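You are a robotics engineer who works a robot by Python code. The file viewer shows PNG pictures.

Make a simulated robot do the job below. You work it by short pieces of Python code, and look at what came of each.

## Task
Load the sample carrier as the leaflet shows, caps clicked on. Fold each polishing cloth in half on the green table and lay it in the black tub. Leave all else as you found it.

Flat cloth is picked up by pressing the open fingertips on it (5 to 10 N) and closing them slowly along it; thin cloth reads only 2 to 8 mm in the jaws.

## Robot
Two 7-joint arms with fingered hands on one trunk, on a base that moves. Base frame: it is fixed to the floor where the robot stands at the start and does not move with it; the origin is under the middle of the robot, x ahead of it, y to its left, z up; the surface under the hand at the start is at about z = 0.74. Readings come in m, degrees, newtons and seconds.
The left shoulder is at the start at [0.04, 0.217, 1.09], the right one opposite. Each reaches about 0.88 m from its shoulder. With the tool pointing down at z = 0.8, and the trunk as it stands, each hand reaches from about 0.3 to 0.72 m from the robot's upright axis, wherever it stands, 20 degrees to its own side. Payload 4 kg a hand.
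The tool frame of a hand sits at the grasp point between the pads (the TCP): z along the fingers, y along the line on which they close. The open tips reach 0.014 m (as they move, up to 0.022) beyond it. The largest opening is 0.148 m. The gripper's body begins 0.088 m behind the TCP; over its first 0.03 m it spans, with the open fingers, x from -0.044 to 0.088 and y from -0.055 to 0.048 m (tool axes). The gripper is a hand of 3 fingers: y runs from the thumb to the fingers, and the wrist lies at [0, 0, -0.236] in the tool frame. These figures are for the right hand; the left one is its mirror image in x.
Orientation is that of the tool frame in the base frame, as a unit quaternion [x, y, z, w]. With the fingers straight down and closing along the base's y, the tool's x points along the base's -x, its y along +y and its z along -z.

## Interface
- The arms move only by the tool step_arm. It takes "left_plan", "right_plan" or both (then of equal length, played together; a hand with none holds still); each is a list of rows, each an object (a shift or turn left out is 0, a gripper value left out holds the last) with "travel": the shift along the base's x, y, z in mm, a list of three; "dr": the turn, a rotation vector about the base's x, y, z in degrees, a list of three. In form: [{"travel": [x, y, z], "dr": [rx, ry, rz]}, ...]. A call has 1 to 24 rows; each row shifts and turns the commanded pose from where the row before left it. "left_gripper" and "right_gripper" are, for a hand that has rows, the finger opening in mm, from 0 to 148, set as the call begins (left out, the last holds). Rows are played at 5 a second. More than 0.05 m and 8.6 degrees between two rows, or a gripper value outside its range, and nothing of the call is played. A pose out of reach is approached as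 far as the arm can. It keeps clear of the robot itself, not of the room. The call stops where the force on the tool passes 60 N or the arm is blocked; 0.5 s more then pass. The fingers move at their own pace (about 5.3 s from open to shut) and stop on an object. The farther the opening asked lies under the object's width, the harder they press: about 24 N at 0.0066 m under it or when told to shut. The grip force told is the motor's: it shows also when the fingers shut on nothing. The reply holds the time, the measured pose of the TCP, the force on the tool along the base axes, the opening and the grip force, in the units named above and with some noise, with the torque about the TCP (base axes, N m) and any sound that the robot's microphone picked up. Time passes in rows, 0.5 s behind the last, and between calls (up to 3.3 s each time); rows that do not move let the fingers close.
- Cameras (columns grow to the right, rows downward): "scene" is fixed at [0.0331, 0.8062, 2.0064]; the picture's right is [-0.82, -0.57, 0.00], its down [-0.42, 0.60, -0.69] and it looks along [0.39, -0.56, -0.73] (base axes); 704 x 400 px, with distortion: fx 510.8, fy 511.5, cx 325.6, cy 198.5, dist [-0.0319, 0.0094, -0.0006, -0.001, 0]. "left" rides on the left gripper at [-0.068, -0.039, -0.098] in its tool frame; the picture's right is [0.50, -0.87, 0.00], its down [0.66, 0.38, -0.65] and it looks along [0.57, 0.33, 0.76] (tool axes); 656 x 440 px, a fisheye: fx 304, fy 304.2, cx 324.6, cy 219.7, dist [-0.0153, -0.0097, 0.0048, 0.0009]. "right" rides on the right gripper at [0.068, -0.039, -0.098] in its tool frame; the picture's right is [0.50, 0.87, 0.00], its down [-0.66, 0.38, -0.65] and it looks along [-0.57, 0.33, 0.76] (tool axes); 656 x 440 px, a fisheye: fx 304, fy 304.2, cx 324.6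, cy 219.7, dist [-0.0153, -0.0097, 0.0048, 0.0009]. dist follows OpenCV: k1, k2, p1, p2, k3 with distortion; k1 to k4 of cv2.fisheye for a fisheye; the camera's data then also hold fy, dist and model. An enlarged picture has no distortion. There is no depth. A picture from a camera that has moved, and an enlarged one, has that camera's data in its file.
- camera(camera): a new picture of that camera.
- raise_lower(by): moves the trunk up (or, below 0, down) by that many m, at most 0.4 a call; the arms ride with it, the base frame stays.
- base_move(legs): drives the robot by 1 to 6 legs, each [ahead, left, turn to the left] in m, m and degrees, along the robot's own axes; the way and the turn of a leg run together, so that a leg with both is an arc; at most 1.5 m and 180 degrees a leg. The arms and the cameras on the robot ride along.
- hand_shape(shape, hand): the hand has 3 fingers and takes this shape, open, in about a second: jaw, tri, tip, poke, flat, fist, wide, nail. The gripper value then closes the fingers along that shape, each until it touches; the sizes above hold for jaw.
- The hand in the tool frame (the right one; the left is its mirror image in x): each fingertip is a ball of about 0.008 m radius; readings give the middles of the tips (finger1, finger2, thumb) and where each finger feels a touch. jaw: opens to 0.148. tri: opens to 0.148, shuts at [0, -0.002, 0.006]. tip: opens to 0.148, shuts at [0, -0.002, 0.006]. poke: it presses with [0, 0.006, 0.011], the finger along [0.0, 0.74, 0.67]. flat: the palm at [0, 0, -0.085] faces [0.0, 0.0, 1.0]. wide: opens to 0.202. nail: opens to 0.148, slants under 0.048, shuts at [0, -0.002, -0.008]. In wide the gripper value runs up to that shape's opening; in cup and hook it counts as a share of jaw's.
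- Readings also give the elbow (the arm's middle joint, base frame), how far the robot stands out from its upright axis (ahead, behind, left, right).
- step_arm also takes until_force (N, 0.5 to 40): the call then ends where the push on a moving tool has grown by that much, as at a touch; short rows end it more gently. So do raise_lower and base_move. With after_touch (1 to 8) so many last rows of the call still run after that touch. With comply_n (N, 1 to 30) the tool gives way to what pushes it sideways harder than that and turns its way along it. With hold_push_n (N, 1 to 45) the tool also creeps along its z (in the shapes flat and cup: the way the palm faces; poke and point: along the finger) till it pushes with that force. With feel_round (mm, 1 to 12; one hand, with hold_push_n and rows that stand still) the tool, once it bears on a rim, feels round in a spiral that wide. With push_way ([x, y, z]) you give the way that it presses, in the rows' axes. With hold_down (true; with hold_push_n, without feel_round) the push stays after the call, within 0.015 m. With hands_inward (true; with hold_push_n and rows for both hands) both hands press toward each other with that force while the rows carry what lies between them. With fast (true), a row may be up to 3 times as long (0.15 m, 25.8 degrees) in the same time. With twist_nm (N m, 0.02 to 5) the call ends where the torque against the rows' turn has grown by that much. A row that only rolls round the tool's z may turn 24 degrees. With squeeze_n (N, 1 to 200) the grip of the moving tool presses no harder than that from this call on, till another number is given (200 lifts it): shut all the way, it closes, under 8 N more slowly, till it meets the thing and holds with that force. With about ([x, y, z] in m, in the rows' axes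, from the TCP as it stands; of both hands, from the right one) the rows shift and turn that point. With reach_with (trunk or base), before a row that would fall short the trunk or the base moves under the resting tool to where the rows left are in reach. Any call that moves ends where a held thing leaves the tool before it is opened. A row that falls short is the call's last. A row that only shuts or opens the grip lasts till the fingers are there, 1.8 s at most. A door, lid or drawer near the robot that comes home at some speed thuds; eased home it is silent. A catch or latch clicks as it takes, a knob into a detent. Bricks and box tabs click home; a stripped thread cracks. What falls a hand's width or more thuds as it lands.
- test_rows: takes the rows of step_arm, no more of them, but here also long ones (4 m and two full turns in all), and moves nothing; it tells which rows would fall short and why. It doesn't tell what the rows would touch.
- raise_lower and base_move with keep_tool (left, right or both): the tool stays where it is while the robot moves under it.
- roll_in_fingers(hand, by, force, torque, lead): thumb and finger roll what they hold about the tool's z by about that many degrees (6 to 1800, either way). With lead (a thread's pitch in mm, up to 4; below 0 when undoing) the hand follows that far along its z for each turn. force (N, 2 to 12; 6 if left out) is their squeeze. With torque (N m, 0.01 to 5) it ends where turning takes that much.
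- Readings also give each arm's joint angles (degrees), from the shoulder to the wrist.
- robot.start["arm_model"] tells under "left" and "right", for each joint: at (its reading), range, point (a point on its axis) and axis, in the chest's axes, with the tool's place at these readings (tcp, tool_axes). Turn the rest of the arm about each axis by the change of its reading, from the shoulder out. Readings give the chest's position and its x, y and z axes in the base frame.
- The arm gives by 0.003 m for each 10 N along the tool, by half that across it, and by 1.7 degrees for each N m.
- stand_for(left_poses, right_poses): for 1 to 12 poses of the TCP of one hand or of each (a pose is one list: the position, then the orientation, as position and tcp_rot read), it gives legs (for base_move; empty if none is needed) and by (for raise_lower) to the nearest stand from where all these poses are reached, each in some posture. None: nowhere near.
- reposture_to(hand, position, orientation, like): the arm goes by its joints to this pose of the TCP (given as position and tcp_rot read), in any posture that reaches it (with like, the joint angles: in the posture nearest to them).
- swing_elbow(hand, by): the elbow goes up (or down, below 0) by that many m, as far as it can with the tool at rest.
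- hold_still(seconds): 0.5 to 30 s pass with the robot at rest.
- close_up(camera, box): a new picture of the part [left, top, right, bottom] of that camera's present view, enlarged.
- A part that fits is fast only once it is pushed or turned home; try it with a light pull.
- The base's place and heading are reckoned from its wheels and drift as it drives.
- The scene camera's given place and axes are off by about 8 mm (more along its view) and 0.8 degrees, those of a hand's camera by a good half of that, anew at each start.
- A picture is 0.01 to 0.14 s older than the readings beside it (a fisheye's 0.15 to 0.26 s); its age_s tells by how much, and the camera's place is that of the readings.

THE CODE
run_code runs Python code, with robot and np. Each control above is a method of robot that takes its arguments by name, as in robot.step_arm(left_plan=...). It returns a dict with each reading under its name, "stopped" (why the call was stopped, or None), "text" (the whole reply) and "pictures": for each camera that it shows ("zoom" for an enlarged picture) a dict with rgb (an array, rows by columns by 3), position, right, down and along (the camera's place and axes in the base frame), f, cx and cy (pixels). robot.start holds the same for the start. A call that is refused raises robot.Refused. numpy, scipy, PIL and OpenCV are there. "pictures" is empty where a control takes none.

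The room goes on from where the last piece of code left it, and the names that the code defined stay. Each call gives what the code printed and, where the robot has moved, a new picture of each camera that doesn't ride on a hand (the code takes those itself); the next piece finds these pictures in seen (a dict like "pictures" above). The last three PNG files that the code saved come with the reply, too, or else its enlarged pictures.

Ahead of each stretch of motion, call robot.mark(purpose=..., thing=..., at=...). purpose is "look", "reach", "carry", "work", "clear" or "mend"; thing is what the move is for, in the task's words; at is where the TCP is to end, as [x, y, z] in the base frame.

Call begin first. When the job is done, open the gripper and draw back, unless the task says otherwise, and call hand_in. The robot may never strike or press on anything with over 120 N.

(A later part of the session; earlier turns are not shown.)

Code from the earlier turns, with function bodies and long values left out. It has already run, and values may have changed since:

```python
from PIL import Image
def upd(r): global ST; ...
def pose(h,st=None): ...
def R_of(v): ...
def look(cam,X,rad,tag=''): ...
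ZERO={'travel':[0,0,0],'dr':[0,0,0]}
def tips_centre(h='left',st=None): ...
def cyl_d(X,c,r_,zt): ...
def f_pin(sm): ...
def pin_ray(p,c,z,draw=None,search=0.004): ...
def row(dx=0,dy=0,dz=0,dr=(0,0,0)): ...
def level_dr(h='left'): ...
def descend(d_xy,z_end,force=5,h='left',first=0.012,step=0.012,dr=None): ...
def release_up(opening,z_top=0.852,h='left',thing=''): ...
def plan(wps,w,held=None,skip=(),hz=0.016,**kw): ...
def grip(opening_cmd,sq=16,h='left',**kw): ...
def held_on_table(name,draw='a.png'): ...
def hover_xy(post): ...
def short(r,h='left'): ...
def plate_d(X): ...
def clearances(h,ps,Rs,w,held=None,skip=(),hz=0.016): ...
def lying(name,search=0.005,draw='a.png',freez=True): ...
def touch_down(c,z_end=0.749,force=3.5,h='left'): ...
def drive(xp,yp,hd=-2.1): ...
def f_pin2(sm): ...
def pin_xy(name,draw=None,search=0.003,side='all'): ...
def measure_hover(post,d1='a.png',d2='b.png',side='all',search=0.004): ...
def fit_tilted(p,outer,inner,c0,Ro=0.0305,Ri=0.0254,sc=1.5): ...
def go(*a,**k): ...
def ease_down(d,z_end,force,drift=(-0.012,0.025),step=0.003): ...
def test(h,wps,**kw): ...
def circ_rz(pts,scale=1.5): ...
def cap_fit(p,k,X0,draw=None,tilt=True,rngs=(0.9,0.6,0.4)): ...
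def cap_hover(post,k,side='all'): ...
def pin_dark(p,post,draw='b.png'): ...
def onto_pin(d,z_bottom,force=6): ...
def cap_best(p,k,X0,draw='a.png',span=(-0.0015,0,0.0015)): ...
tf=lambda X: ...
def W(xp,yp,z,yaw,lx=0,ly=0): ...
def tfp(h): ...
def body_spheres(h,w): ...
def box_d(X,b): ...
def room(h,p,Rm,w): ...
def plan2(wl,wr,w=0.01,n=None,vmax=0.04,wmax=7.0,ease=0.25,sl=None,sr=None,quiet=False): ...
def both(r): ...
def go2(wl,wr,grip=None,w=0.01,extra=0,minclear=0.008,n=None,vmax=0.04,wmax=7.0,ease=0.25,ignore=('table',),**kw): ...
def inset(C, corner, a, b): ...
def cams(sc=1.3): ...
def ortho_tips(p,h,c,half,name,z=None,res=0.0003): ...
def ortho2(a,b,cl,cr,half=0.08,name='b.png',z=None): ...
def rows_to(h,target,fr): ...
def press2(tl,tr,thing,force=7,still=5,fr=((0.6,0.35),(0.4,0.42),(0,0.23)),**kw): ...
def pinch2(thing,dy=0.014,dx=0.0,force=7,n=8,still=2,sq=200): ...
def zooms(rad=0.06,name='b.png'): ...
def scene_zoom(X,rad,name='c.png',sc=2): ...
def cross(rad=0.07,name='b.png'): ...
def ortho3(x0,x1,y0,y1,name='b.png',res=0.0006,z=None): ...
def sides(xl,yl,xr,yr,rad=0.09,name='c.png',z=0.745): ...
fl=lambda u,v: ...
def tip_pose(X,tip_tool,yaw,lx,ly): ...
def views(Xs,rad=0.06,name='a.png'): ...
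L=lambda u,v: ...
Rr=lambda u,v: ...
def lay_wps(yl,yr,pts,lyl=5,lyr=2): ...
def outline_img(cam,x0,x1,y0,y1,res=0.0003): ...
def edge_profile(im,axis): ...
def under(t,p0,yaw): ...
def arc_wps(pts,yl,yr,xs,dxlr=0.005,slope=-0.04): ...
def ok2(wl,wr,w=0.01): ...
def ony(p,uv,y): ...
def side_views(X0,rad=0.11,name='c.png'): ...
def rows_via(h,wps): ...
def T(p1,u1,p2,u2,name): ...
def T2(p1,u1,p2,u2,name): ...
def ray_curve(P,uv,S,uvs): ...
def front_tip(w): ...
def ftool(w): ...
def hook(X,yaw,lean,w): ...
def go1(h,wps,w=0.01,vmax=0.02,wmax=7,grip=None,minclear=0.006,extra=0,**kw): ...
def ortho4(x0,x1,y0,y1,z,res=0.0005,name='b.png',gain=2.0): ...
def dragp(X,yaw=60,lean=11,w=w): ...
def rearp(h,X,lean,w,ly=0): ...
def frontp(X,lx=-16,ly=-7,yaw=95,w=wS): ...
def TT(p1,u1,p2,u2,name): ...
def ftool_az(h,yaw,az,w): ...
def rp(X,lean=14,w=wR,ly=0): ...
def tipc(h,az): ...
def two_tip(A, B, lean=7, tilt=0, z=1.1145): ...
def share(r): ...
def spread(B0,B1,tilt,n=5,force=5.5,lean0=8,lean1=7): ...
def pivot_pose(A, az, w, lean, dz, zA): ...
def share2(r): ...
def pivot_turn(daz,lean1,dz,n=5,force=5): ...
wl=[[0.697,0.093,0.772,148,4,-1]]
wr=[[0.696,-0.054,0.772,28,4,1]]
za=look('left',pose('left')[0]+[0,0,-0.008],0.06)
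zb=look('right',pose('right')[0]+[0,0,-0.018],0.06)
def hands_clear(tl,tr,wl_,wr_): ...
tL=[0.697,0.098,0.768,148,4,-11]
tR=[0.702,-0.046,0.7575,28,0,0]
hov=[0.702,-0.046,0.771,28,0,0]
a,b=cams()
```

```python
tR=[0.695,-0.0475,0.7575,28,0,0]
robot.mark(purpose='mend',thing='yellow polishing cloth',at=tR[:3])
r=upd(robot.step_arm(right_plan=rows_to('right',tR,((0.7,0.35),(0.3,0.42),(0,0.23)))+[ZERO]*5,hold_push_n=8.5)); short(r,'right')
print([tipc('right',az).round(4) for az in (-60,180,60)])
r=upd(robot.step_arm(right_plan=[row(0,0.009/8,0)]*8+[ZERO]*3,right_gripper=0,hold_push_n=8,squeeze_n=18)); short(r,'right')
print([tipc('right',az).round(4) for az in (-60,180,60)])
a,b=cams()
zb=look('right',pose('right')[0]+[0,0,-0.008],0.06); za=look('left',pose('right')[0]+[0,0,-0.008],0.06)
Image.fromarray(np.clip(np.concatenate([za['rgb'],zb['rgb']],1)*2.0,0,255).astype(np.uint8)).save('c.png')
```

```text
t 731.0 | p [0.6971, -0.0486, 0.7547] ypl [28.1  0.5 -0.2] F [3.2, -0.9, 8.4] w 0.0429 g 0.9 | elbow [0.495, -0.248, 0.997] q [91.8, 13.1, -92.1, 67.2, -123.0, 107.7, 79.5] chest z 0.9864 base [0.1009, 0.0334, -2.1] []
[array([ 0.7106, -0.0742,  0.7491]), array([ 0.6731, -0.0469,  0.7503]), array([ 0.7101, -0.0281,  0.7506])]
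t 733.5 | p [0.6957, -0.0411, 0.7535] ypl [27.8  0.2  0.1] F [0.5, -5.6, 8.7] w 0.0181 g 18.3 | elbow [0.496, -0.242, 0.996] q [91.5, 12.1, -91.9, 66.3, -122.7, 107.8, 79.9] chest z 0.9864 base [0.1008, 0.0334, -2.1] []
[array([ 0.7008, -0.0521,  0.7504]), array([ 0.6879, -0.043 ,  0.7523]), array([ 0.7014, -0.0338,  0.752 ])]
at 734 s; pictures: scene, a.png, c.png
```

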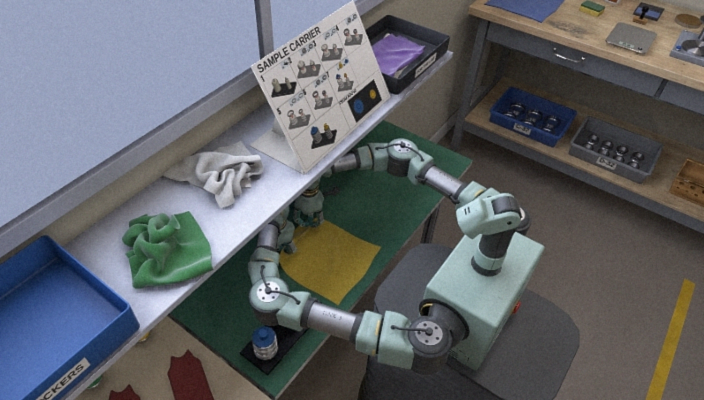

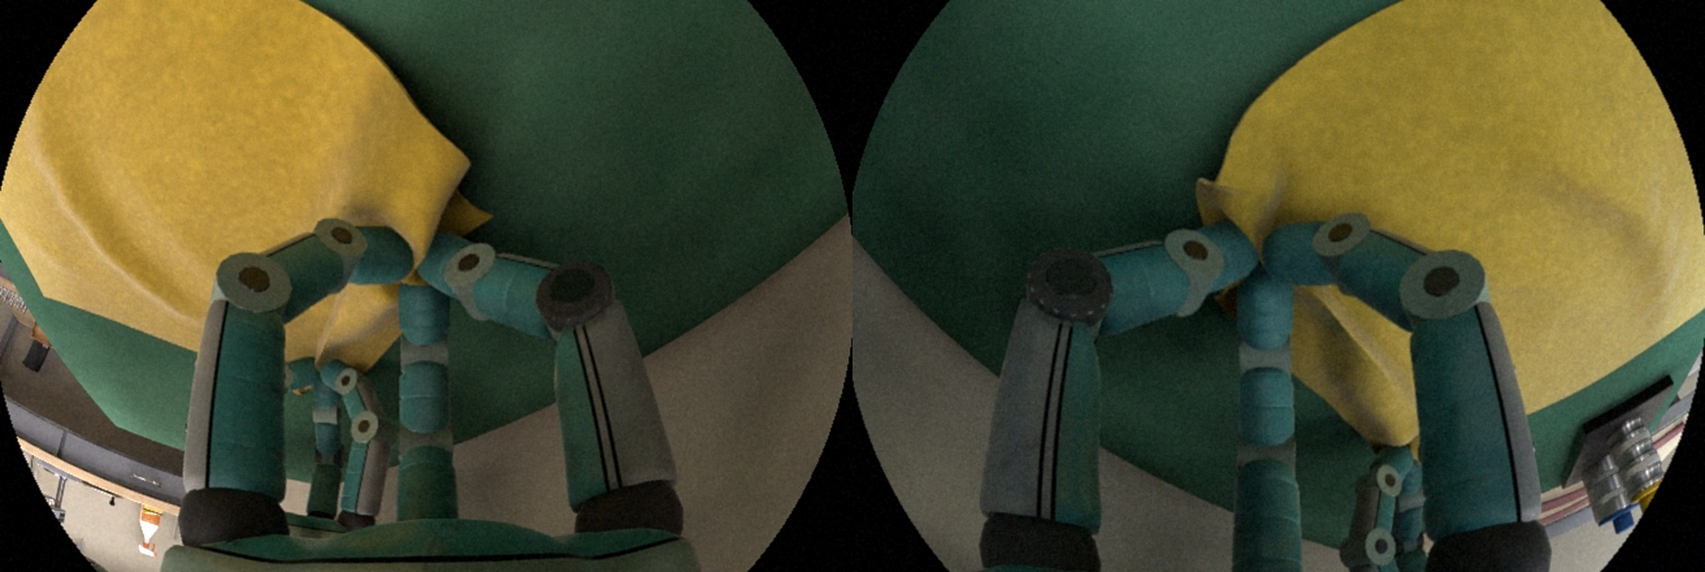

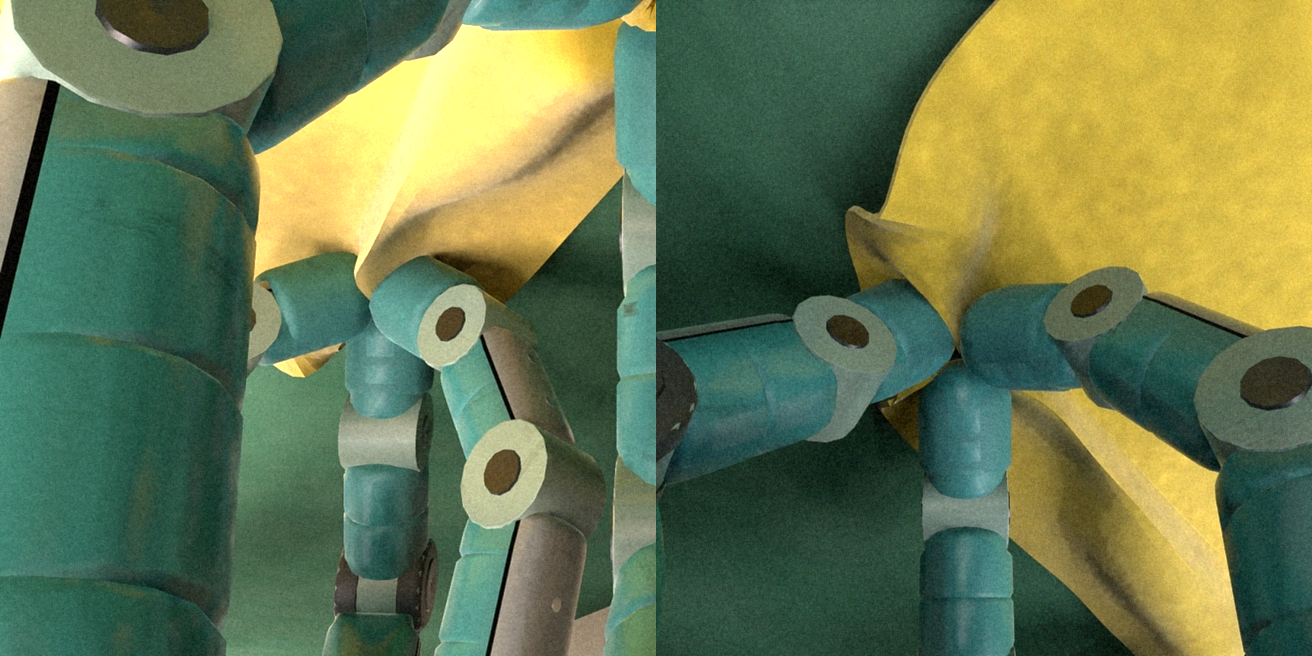

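```python
wl=[[0.690,0.096,0.776,148,7,-8]]; wr=[[0.688,-0.043,0.776,28,7,6]]
robot.mark(purpose='work',thing='yellow polishing cloth',at=wl[-1][:3])
r=go2(wl,wr,vmax=0.008,wmax=3,extra=1,minclear=0.004)
a,b=cams()
pa,pb,pc=ortho3(0.40,0.78,-0.16,0.22,res=0.00065)
```

```text
5 rows {'l:shelf': (0.024, 5.0), 'l:table': (0.013, 0.0), 'r:shelf': (0.023, 5.0), 'r:table': (0.0, 0.0), 'hands': (0.018, 4.0)}
t 735.0 | p [0.6905, 0.0965, 0.7758] ypl [147.8   7.1  -8.5] F [-0.5, 1.7, 0.0] w 0.0126 g 18.0 | elbow [0.499, 0.361, 0.988] q [89.7, 24.1, -85.0, 84.1, -124.6, 101.1, 88.4] chest z 0.9863 base [0.1008, 0.0334, -2.1] []
t 735.0 | p [0.6872, -0.0411, 0.7719] ypl [28.2  6.7  6.3] F [0.6, 1.2, -0.5] w 0.0163 g 17.8 | elbow [0.485, -0.289, 0.99] q [90.2, 19.7, -86.3, 80.6, -124.9, 102.1, 89.1] chest z 0.9863 base [0.1008, 0.0334, -2.1] []
at 735 s; pictures: scene, a.png, b.png
```

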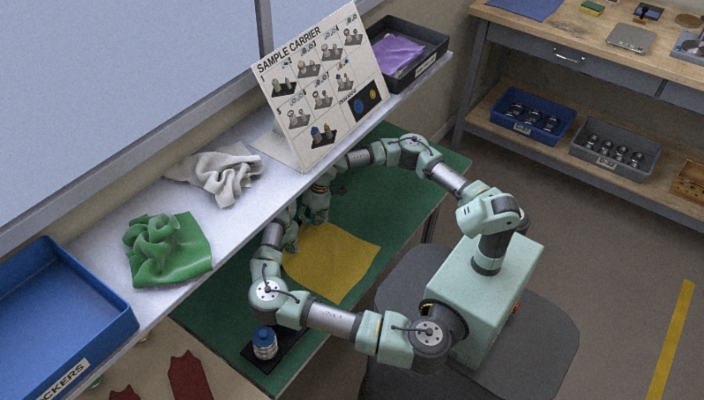

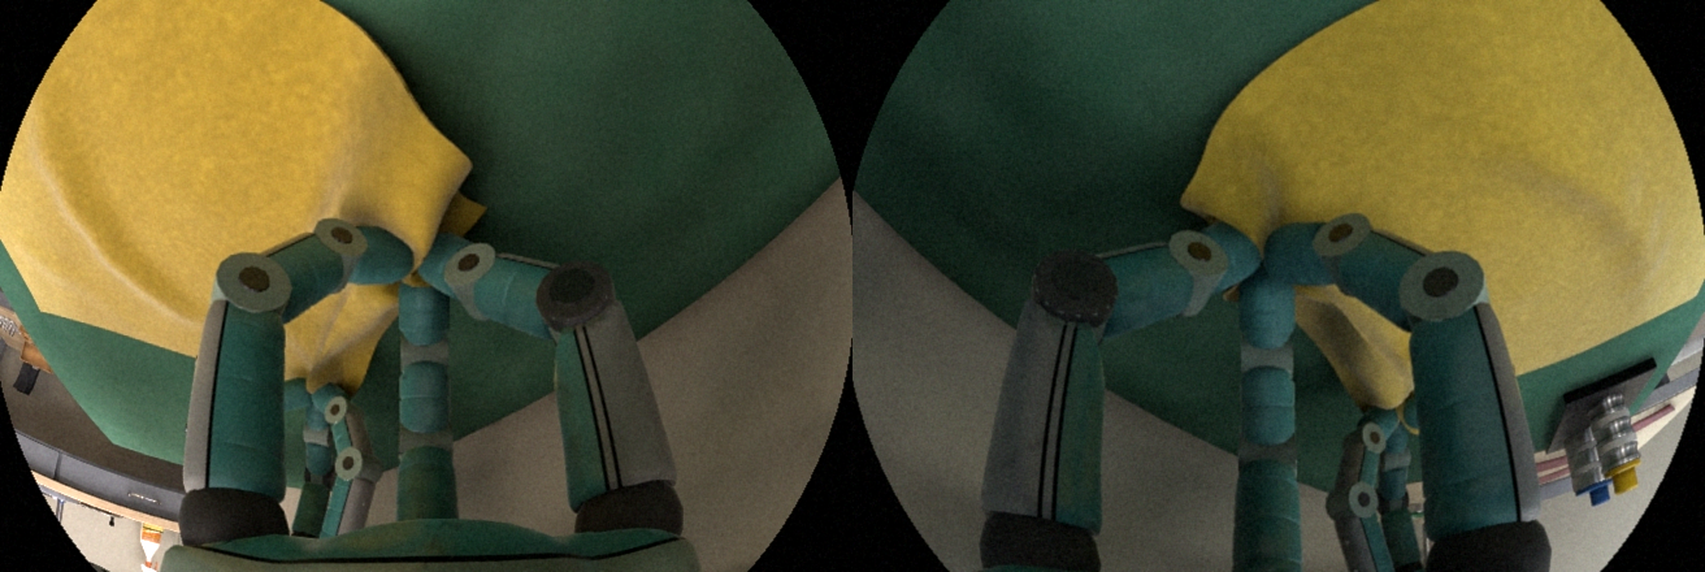

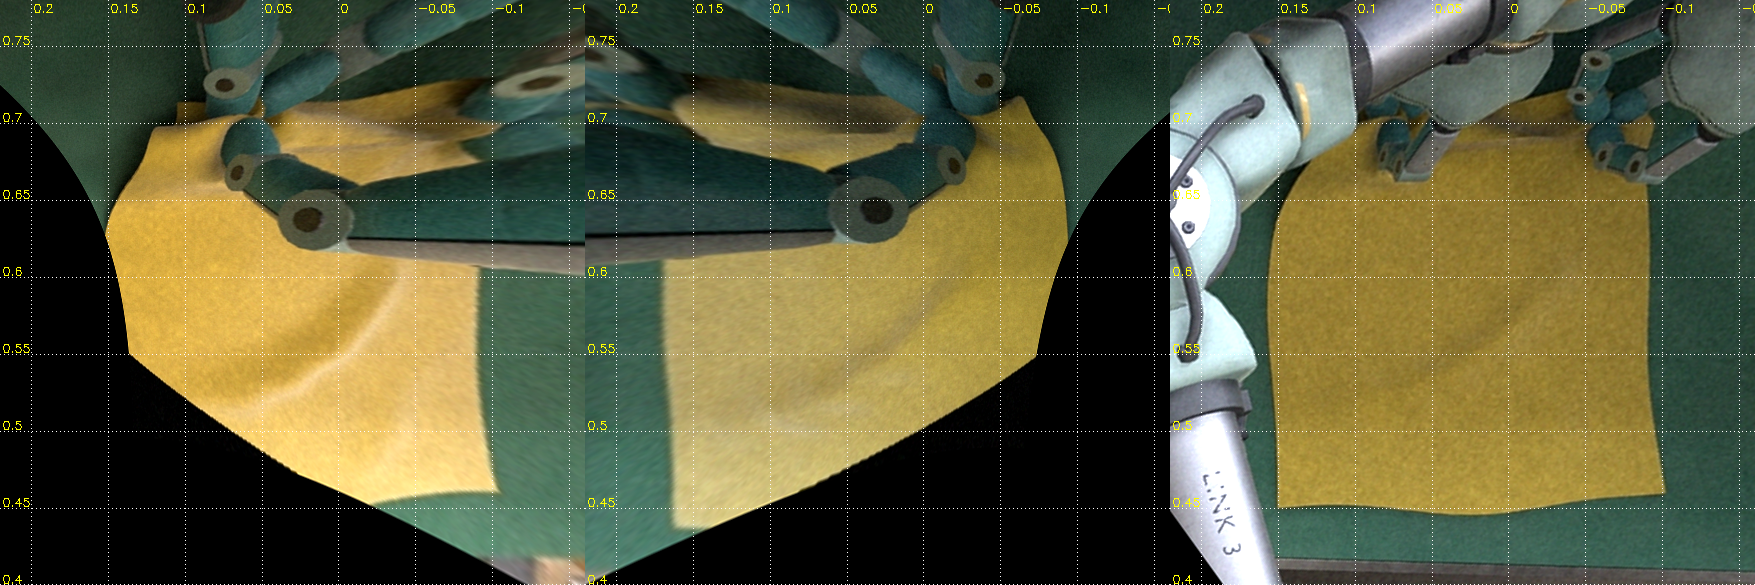

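```python
def fold_arc(cx,r,y,yaw,ly,spec):
    out=[]
    for ang,k,ln in spec:
        P=np.array([cx+k*r*np.cos(np.radians(ang)),y,0.741+k*r*np.sin(np.radians(ang))]); Rm=R_of([yaw,ln,ly]); out.append([*(P-0.008*Rm[:,2]),yaw,ln,ly])
    return out
spec=[(28,1.0,20),(46,0.97,34),(66,0.96,41),(90,0.97,41),(114,0.98,39),(137,0.97,36),(156,0.95,33),(169,0.93,30)]
wl=fold_arc(0.601,0.094,0.098,148,-7,spec); wr=fold_arc(0.605,0.086,-0.043,28,7,spec)
for x,y in zip(wl,wr): print(np.round(x,3),np.round(y,3))
print(ok2(wl,wr,w=0.014))
```

```text
[  0.681   0.099   0.793 148.     20.     -7.   ] [ 0.678 -0.044  0.789 28.    20.     7.   ]
[  0.66    0.099   0.813 148.     34.     -7.   ] [ 0.658 -0.044  0.808 28.    34.     7.   ]
[  0.632   0.099   0.829 148.     41.     -7.   ] [ 0.633 -0.044  0.822 28.    41.     7.   ]
[  0.596   0.099   0.838 148.     41.     -7.   ] [ 0.6   -0.044  0.83  28.    41.     7.   ]
[  0.559   0.099   0.831 148.     39.     -7.   ] [ 0.566 -0.044  0.824 28.    39.     7.   ]
[  0.53    0.099   0.81  148.     36.     -7.   ] [ 0.539 -0.044  0.804 28.    36.     7.   ]
[  0.515   0.099   0.784 148.     33.     -7.   ] [ 0.526 -0.044  0.781 28.    33.     7.   ]
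[  0.511   0.099   0.765 148.     30.     -7.   ] [ 0.522 -0.044  0.763 28.    30.     7.   ]
(True, 'every row is in reach\nleft fingertips at the last pose, as now bent (base frame): [[0.5, 0.097, 0.757], [0.516, 0.088, 0.765], [0.515, 0.102, 0.762]]\nright fingertips at the last pose, as now bent (base frame): [[0.516, -0.044, 0.757], [0.528, -0.038, 0.764], [0.529, -0.053, 0.762]]', {'l:shelf': (0.019, 3.0), 'l:table': (0.005, 13.0), 'r:shelf': (0.023, 2.5), 'r:table': (0.003, 13.0), 'hands': (0.018, 0.0)})
at 735 s; pictures: scene
```

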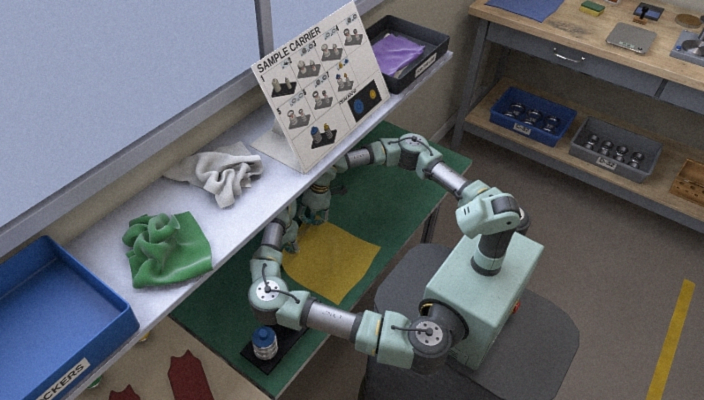

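```python
robot.mark(purpose='work',thing='yellow polishing cloth',at=wl[-1][:3])
r=go2(wl[:6],wr[:6],w=0.014,vmax=0.016,wmax=4,ease=0.15)
a,b=cams()
pa,pb,pc=ortho3(0.40,0.70,-0.16,0.22,res=0.00065)
za,zb=side_views([0.56,0.027,0.77],0.12)
```

```text
19 rows {'l:shelf': (0.019, 4.0), 'l:table': (0.021, 0.0), 'r:shelf': (0.023, 3.5), 'r:table': (0.017, 0.0), 'hands': (0.018, 0.0)}
t 739.4 | p [0.53, 0.099, 0.8097] ypl [148.1  36.1  -6.8] F [-0.4, 1.0, 1.0] w 0.0122 g 17.2 | elbow [0.488, 0.384, 1.032] q [98.2, 27.9, -95.4, 144.0, -161.0, 116.1, 137.6] chest z 0.9858 base [0.1008, 0.0334, -2.1] []
t 739.4 | p [0.5393, -0.044, 0.8044] ypl [27.8 36.   6.6] F [-0.1, 1.7, -2.4] w 0.0163 g 18.2 | elbow [0.464, -0.339, 1.02] q [96.1, 28.1, -94.6, 140.6, -160.6, 111.9, 137.1] chest z 0.9858 base [0.1008, 0.0334, -2.1] []
at 739 s; pictures: scene, a.png, b.png, c.png
```

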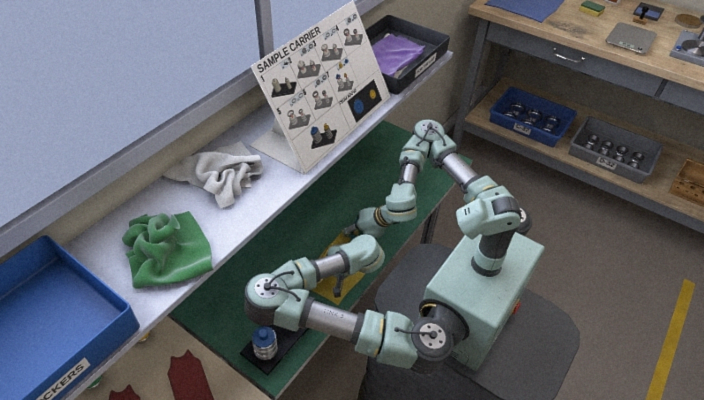

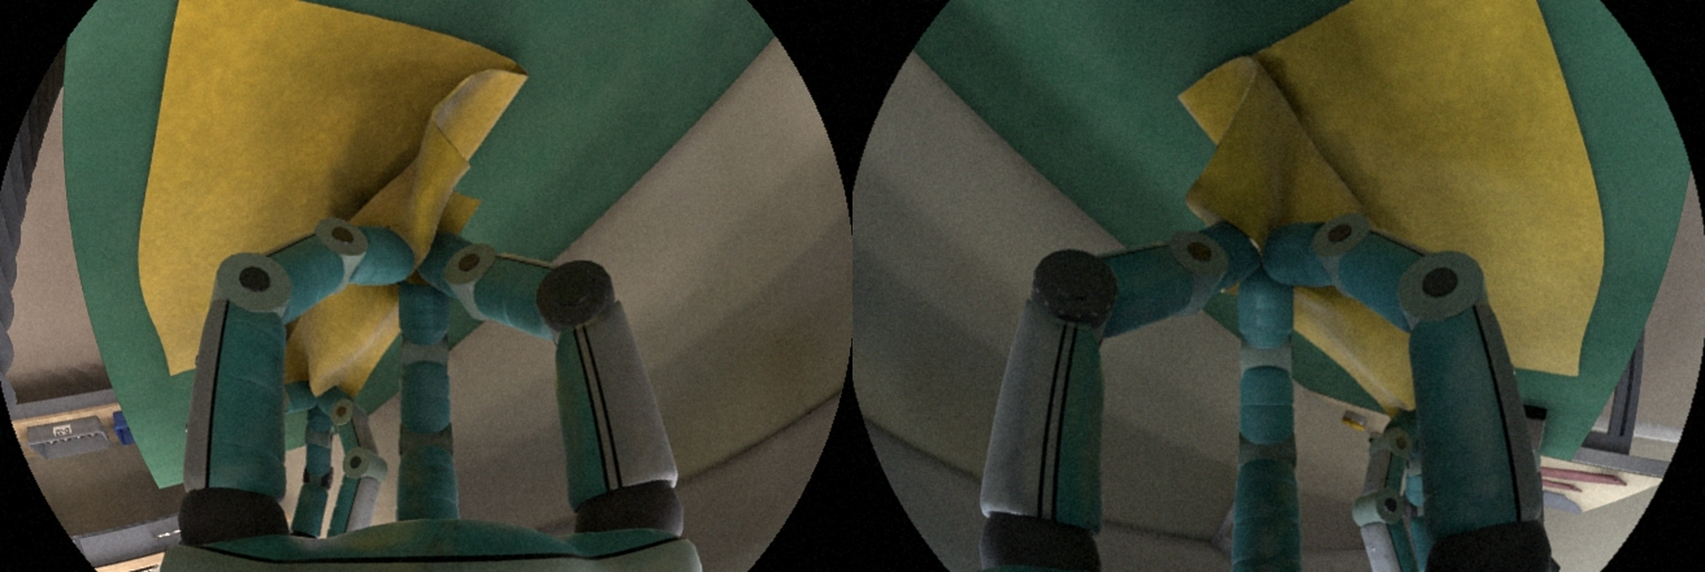

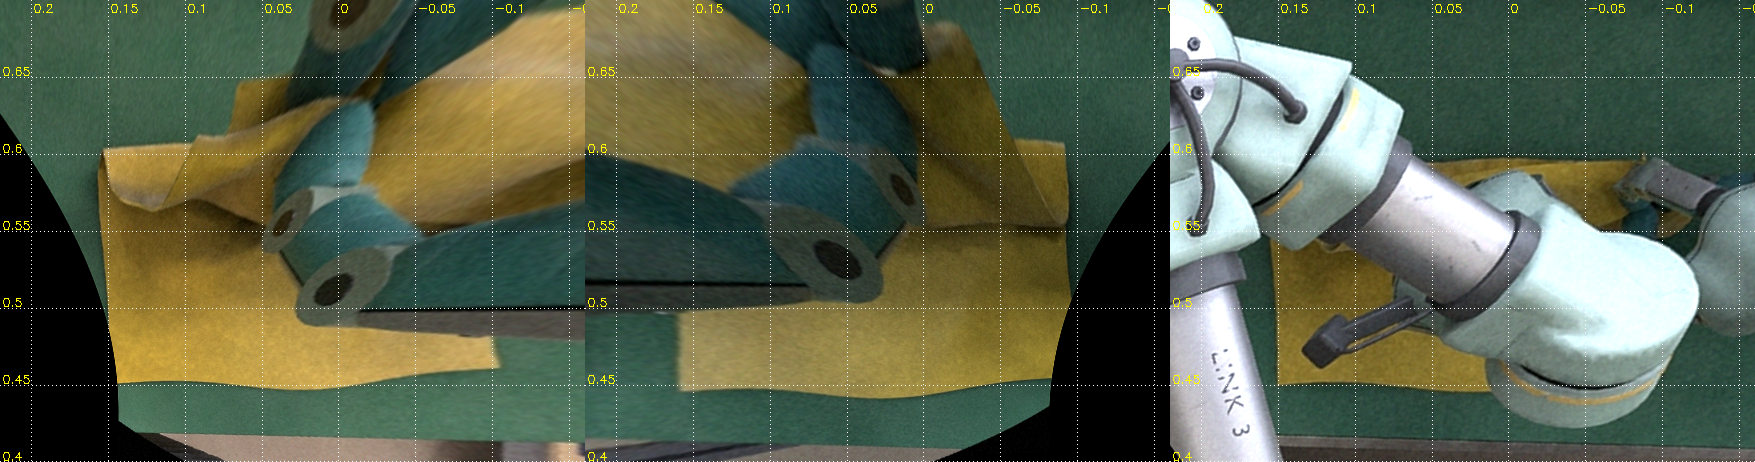

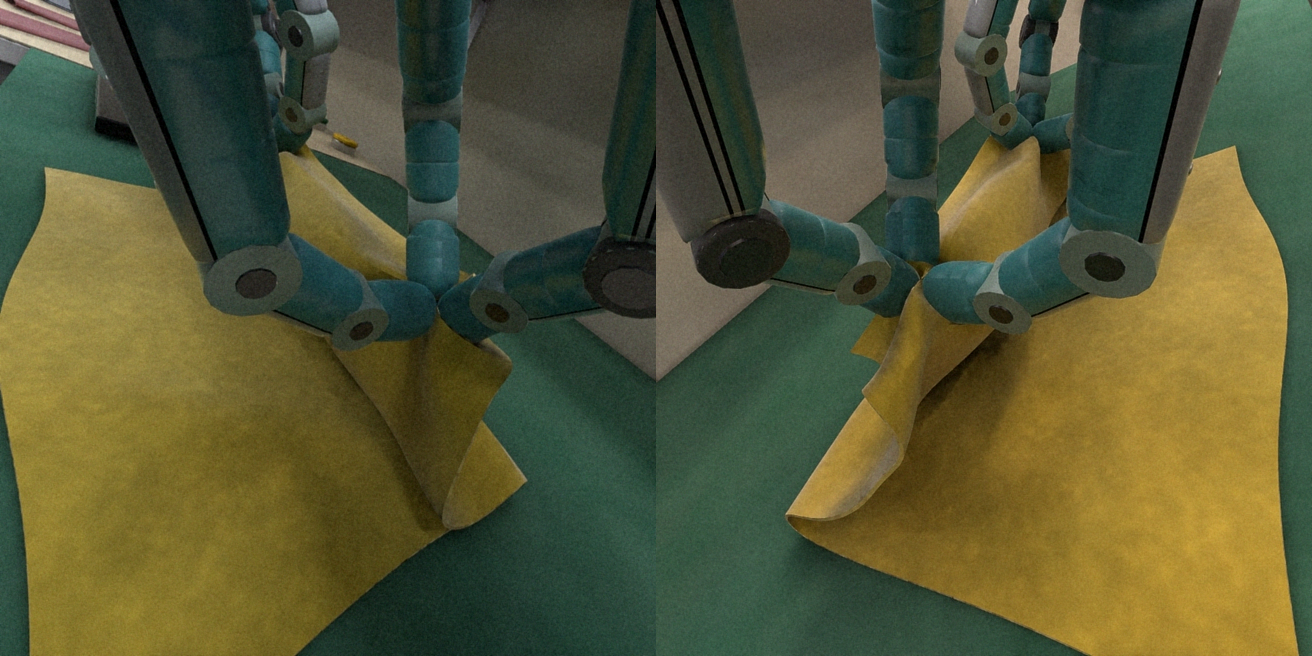

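```python
wl2=[[0.511,0.099,0.788,148,32,-7],[0.499,0.099,0.7655,148,28,-7]]; wr2=[[0.520,-0.044,0.785,28,32,7],[0.508,-0.044,0.7645,28,28,7]]
robot.mark(purpose='work',thing='yellow polishing cloth',at=wl2[-1][:3])
r=go2(wl2,wr2,w=0.014,vmax=0.011,wmax=3,extra=1)
a,b=cams()
pa,pb,pc=ortho3(0.40,0.70,-0.16,0.22,res=0.00065)
za,zb=side_views([0.53,0.027,0.75],0.12)
```

```text
7 rows {'l:table': (0.006, 7.0), 'r:table': (0.005, 7.0), 'hands': (0.025, 0.0)}
t 741.4 | p [0.4989, 0.0983, 0.7654] ypl [148.3  27.8  -6.8] F [-0.1, 0.6, 1.1] w 0.0122 g 17.7 | elbow [0.491, 0.383, 0.994] q [91.7, 27.8, -95.1, 144.3, -158.6, 114.9, 138.6] chest z 0.9858 base [0.1008, 0.0334, -2.1] []
t 741.4 | p [0.5075, -0.0439, 0.765] ypl [28.1 28.3  7.3] F [-0.5, 1.3, 0.2] w 0.0163 g 18.2 | elbow [0.4651, -0.342, 0.988] q [90.6, 28.7, -94.2, 141.8, -157.9, 110.7, 137.7] chest z 0.9858 base [0.1008, 0.0334, -2.1] []
at 741 s; pictures: scene, a.png, b.png, c.png
```

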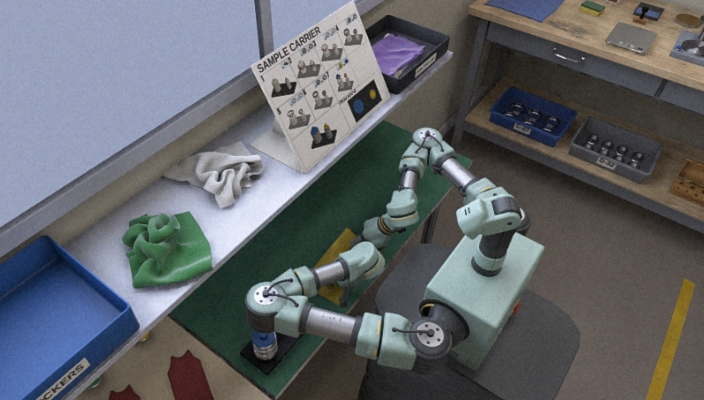

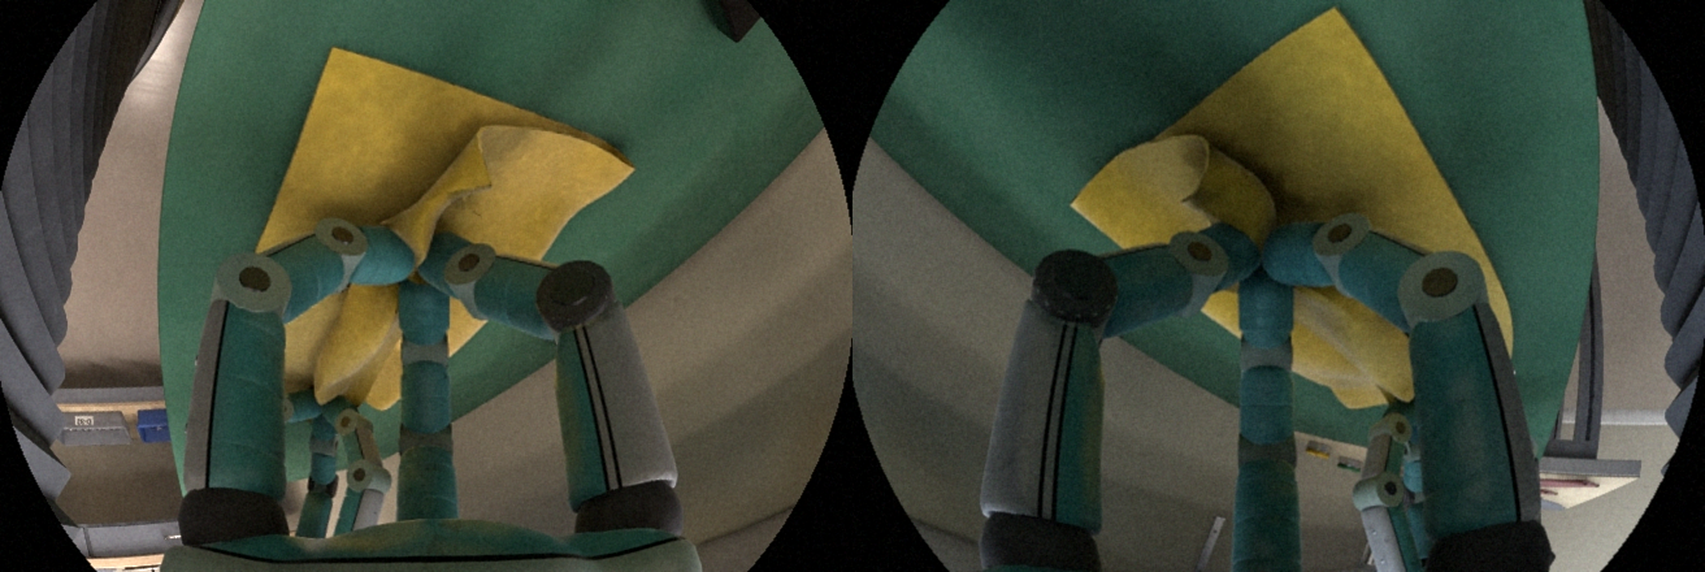

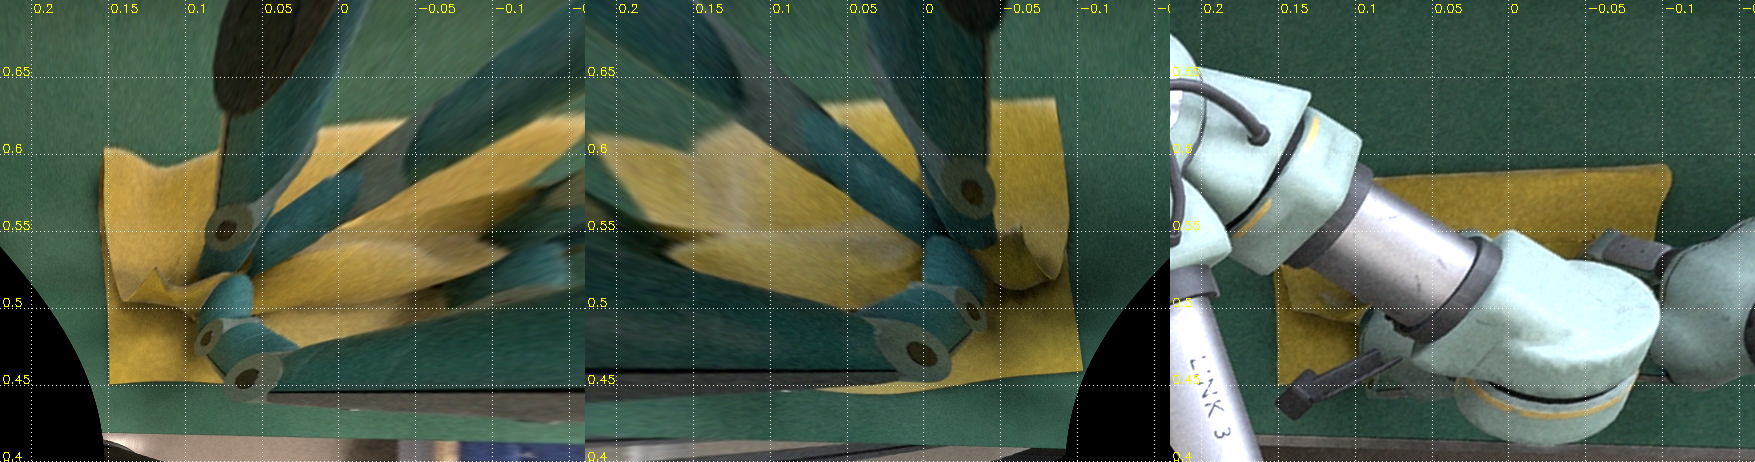

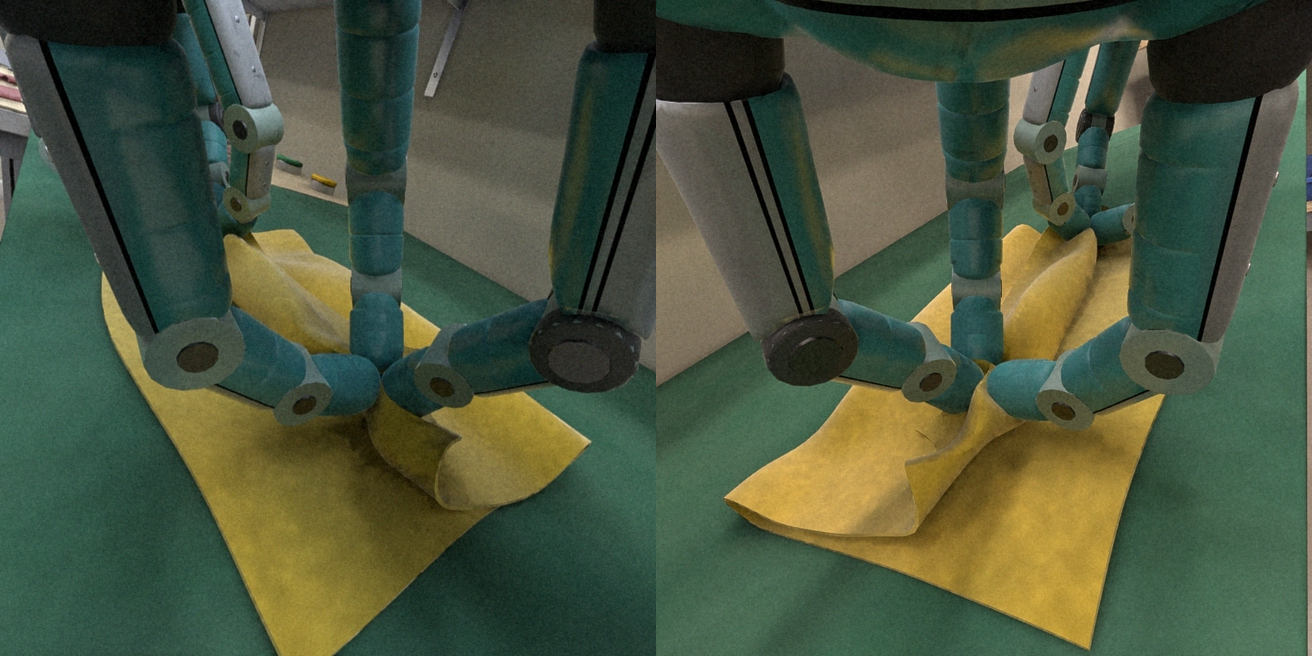

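```python
pl=pose('left')[0]; pr=pose('right')[0]
seq=[(0.000,0.7675,25,1.0,0.0),(0.000,0.768,21,1.0,0.0),(0.001,0.768,16,0.95,0.05),(0.002,0.768,11,0.85,0.15),(0.004,0.769,6,0.7,0.3),(0.007,0.771,2,0.55,0.5),(0.010,0.774,-1,0.4,0.7),(0.013,0.777,-3,0.25,0.85),(0.016,0.779,-5,0.1,0.95),(0.018,0.780,-6,0,1.0)]
wl=[[pl[0]+dx,pl[1]+0.009*g,z,148,ln,-7*k] for dx,z,ln,k,g in seq]; wr=[[pr[0]+dx,pr[1]-0.014*g,z,28,ln,7*k] for dx,z,ln,k,g in seq]
print(hands_clear(wl[-1],wr[-1],0.08,0.08),hands_clear(wl[5],wr[5],0.055,0.055))
for h,t in (('left',wl[-1]),('right',wr[-1])): print({k:round(v,3) for k,v in room(h,np.array(t[:3]),R_of(t[3:]),0.08)[0].items() if v<0.05})
rl=rows_via('left',wl)+[ZERO]*2; rr=rows_via('right',wr)+[ZERO]*2
t=robot.test_rows(left_plan=rl,right_plan=rr)['text']; assert t.startswith('every'),t
robot.mark(purpose='clear',thing='yellow polishing cloth',at=wl[-1][:3])
r=upd(robot.step_arm(left_plan=rl,right_plan=rr,left_gripper=78,right_gripper=78)); both(r)
a,b=cams()
pa,pb,pc=ortho3(0.40,0.66,-0.16,0.20,res=0.0006)
za,zb=side_views([0.52,0.027,0.75],0.12)
```

```text
0.0338 0.0288
{'shelf': np.float64(0.033), 'table': np.float64(0.024)}
{'shelf': np.float64(0.025), 'table': np.float64(0.024)}
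t 744.0 | p [0.5165, 0.1084, 0.7805] ypl [147.8  -6.    0. ] F [-1.3, 0.8, 0.7] w 0.0781 g 0.1 | elbow [0.491, 0.384, 1.004] q [92.7, 28.0, -87.6, 112.6, -118.0, 113.4, 107.5] chest z 0.9861 base [0.1008, 0.0334, -2.1] []
t 744.0 | p [0.5259, -0.0576, 0.7797] ypl [28.3 -6.5 -0.1] F [-0.3, 0.8, 0.2] w 0.0777 g 0.1 | elbow [0.471, -0.326, 1.006] q [93.1, 25.9, -88.5, 108.1, -117.9, 113.6, 104.9] chest z 0.9861 base [0.1008, 0.0334, -2.1] []
at 744 s; pictures: scene, a.png, b.png, c.png
```

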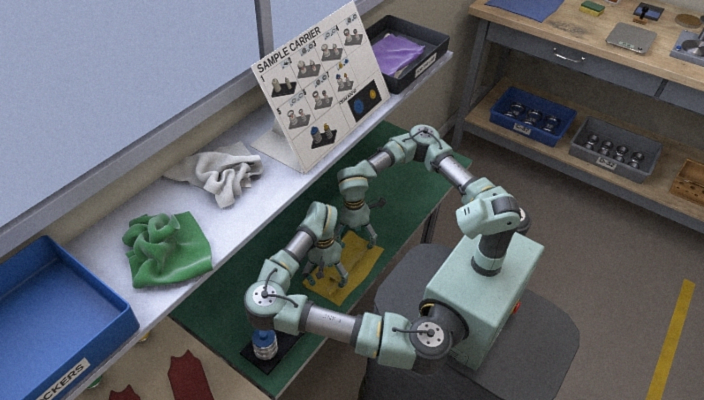

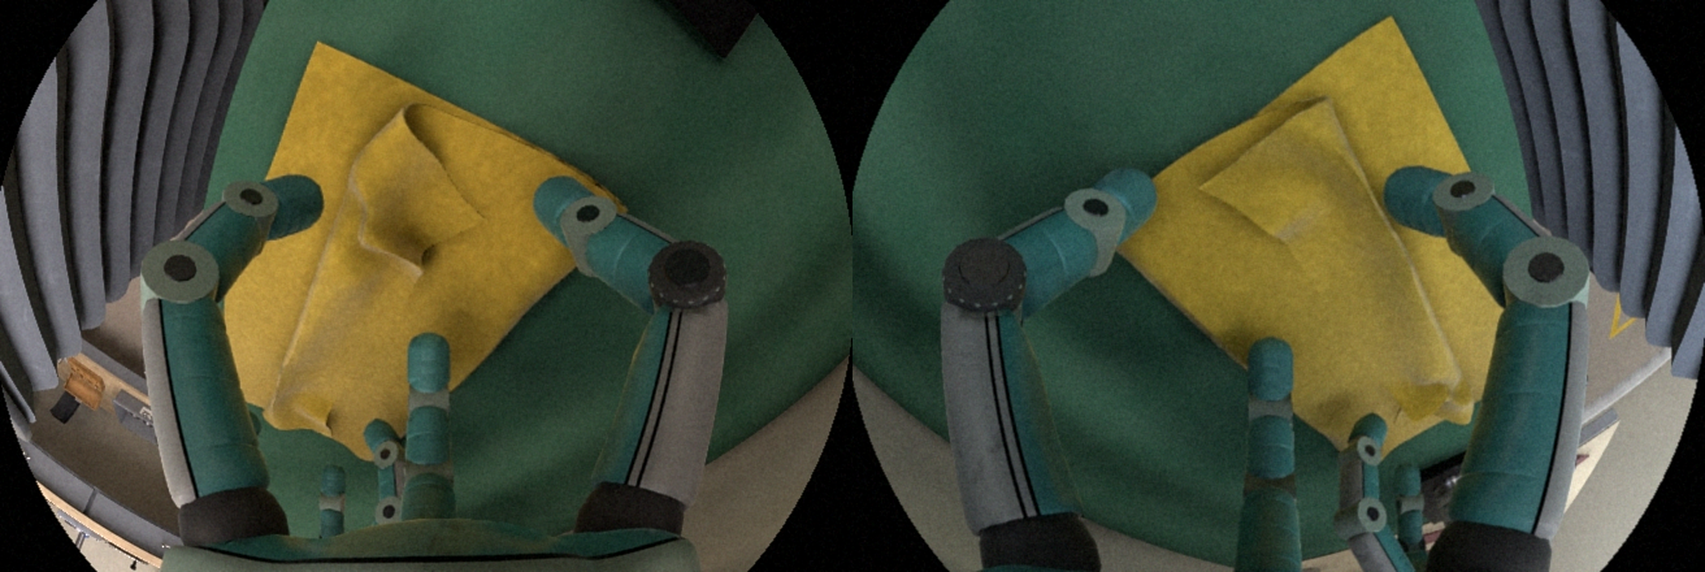

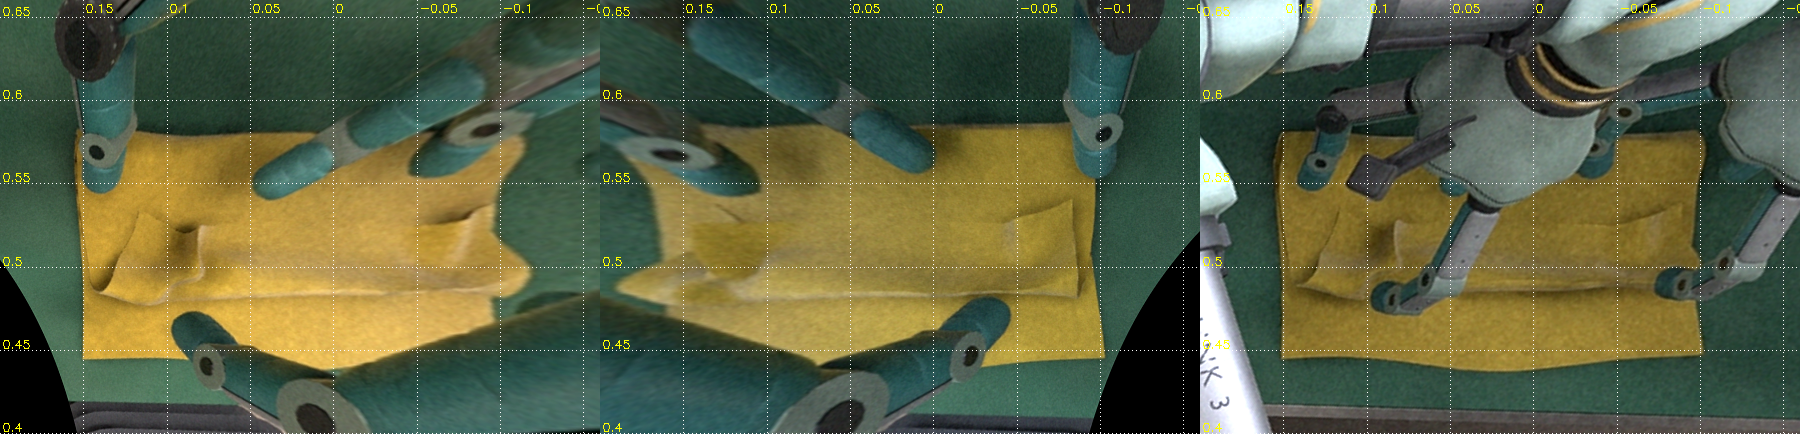

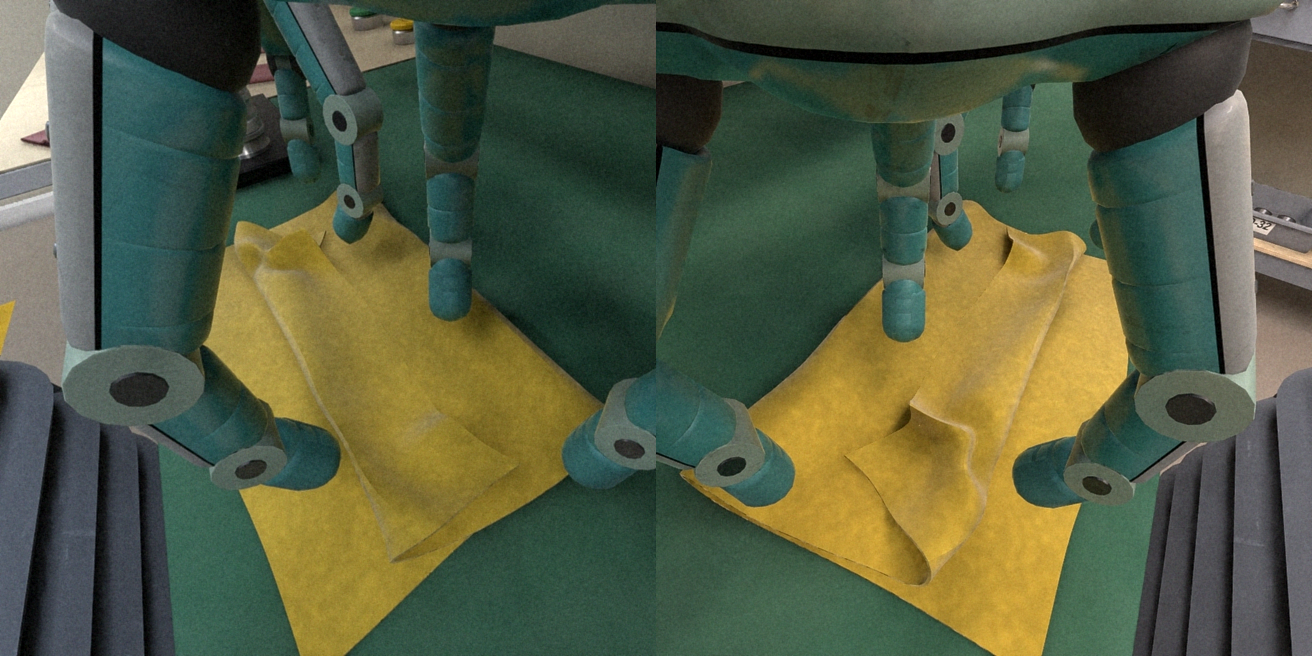

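```python
wK=0.044
def rake_pose(h,x,y,z,lean=-15,w=wK):
    yaw=148 if h=='left' else 28
    t=(ftool_az(h,yaw,58,w)+ftool_az(h,yaw,-62,w))/2
    return tip_pose([x,y,z],t,yaw,lean,0)
wl=[rake_pose('left',0.533,0.100,0.768,-11),rake_pose('left',0.523,0.097,0.7555),rake_pose('left',0.510,0.097,0.7545),rake_pose('left',0.468,0.098,0.7548)]
wr=[rake_pose('right',0.540,-0.052,0.768,-11),rake_pose('right',0.528,-0.049,0.7555),rake_pose('right',0.514,-0.049,0.7545),rake_pose('right',0.469,-0.050,0.7548)]
print(ok2(wl,wr,w=wK)); print(hands_clear(wl[0],wr[0],0.06,0.06),hands_clear(wl[1],wr[1],0.05,0.05))
robot.mark(purpose='work',thing='yellow polishing cloth',at=wl[-1][:3])
r=go2(wl[:1],wr[:1],w=0.06,grip=44,vmax=0.003,wmax=1.2)
r=go2(wl[1:],wr[1:],w=wK,vmax=0.007,wmax=2,ease=0.1)
print([tipc('left',az).round(4) for az in (60,-60,180)],[tipc('right',az).round(4) for az in (60,-60,180)])
a,b=cams()
pa,pb,pc=ortho3(0.40,0.66,-0.16,0.20,res=0.0006)
za,zb=side_views([0.48,0.027,0.75],0.12)
```

```text
(True, 'every row is in reach\nleft fingertips at the last pose, as now bent (base frame): [[0.408, 0.1, 0.771], [0.475, 0.057, 0.753], [0.477, 0.138, 0.752]]\nright fingertips at the last pose, as now bent (base frame): [[0.408, -0.048, 0.771], [0.478, -0.009, 0.752], [0.475, -0.091, 0.753]]', {'l:shelf': (0.028, 1.0), 'l:table': (0.007, 3.0), 'r:shelf': (0.024, 1.0), 'r:table': (0.007, 2.5), 'hands': (0.014, 2.5)})
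0.0206 0.0143
6 rows {'l:shelf': (0.028, 6.0), 'l:table': (0.02, 6.0), 'r:shelf': (0.024, 3.5), 'r:table': (0.02, 6.0), 'hands': (0.021, 6.0)}
t 745.6 | p [0.5191, 0.1003, 0.7761] ypl [147.8 -11.1  -0.4] F [-0.9, 1.2, 0.5] w 0.0425 g 0.1 | elbow [0.495, 0.373, 0.998] q [91.7, 26.2, -87.9, 106.9, -114.6, 114.2, 103.4] chest z 0.9861 base [0.1008, 0.0334, -2.1] []
t 745.6 | p [0.5263, -0.0516, 0.776] ypl [ 28.  -10.8   0.1] F [1.0, -0.2, 0.7] w 0.0429 g 0.0 | elbow [0.476, -0.316, 1.002] q [92.4, 24.3, -88.9, 103.6, -115.1, 114.7, 102.0] chest z 0.9861 base [0.1008, 0.0334, -2.1] []
13 rows {'l:shelf': (0.028, 0.0), 'l:table': (0.007, 4.5), 'r:shelf': (0.025, 0.0), 'r:table': (0.007, 4.5), 'hands': (0.014, 3.5)}
t 748.7 | p [0.4544, 0.0985, 0.7649] ypl [148.3 -15.1   0.2] F [-0.6, 1.6, 0.1] w 0.0429 g 0.0 | elbow [0.494, 0.376, 0.975] q [87.7, 26.6, -85.4, 117.4, -113.2, 114.4, 114.1] chest z 0.9861 base [0.1008, 0.0334, -2.1] []
t 748.7 | p [0.455, -0.0499, 0.7647] ypl [ 27.8 -14.9  -0.4] F [1.0, -0.2, 0.8] w 0.0429 g 0.0 | elbow [0.472, -0.325, 0.979] q [88.4, 25.6, -86.4, 115.8, -113.6, 115.2, 113.0] chest z 0.9861 base [0.1008, 0.0334, -2.1] []
[array([0.4688, 0.1243, 0.7557]), array([0.4666, 0.072 , 0.7549]), array([0.4245, 0.0992, 0.7662])] [array([ 0.4681, -0.0254,  0.7547]), array([ 0.4665, -0.0766,  0.7553]), array([ 0.4243, -0.0488,  0.767 ])]
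at 749 s; pictures: scene, a.png, b.png, c.png
```

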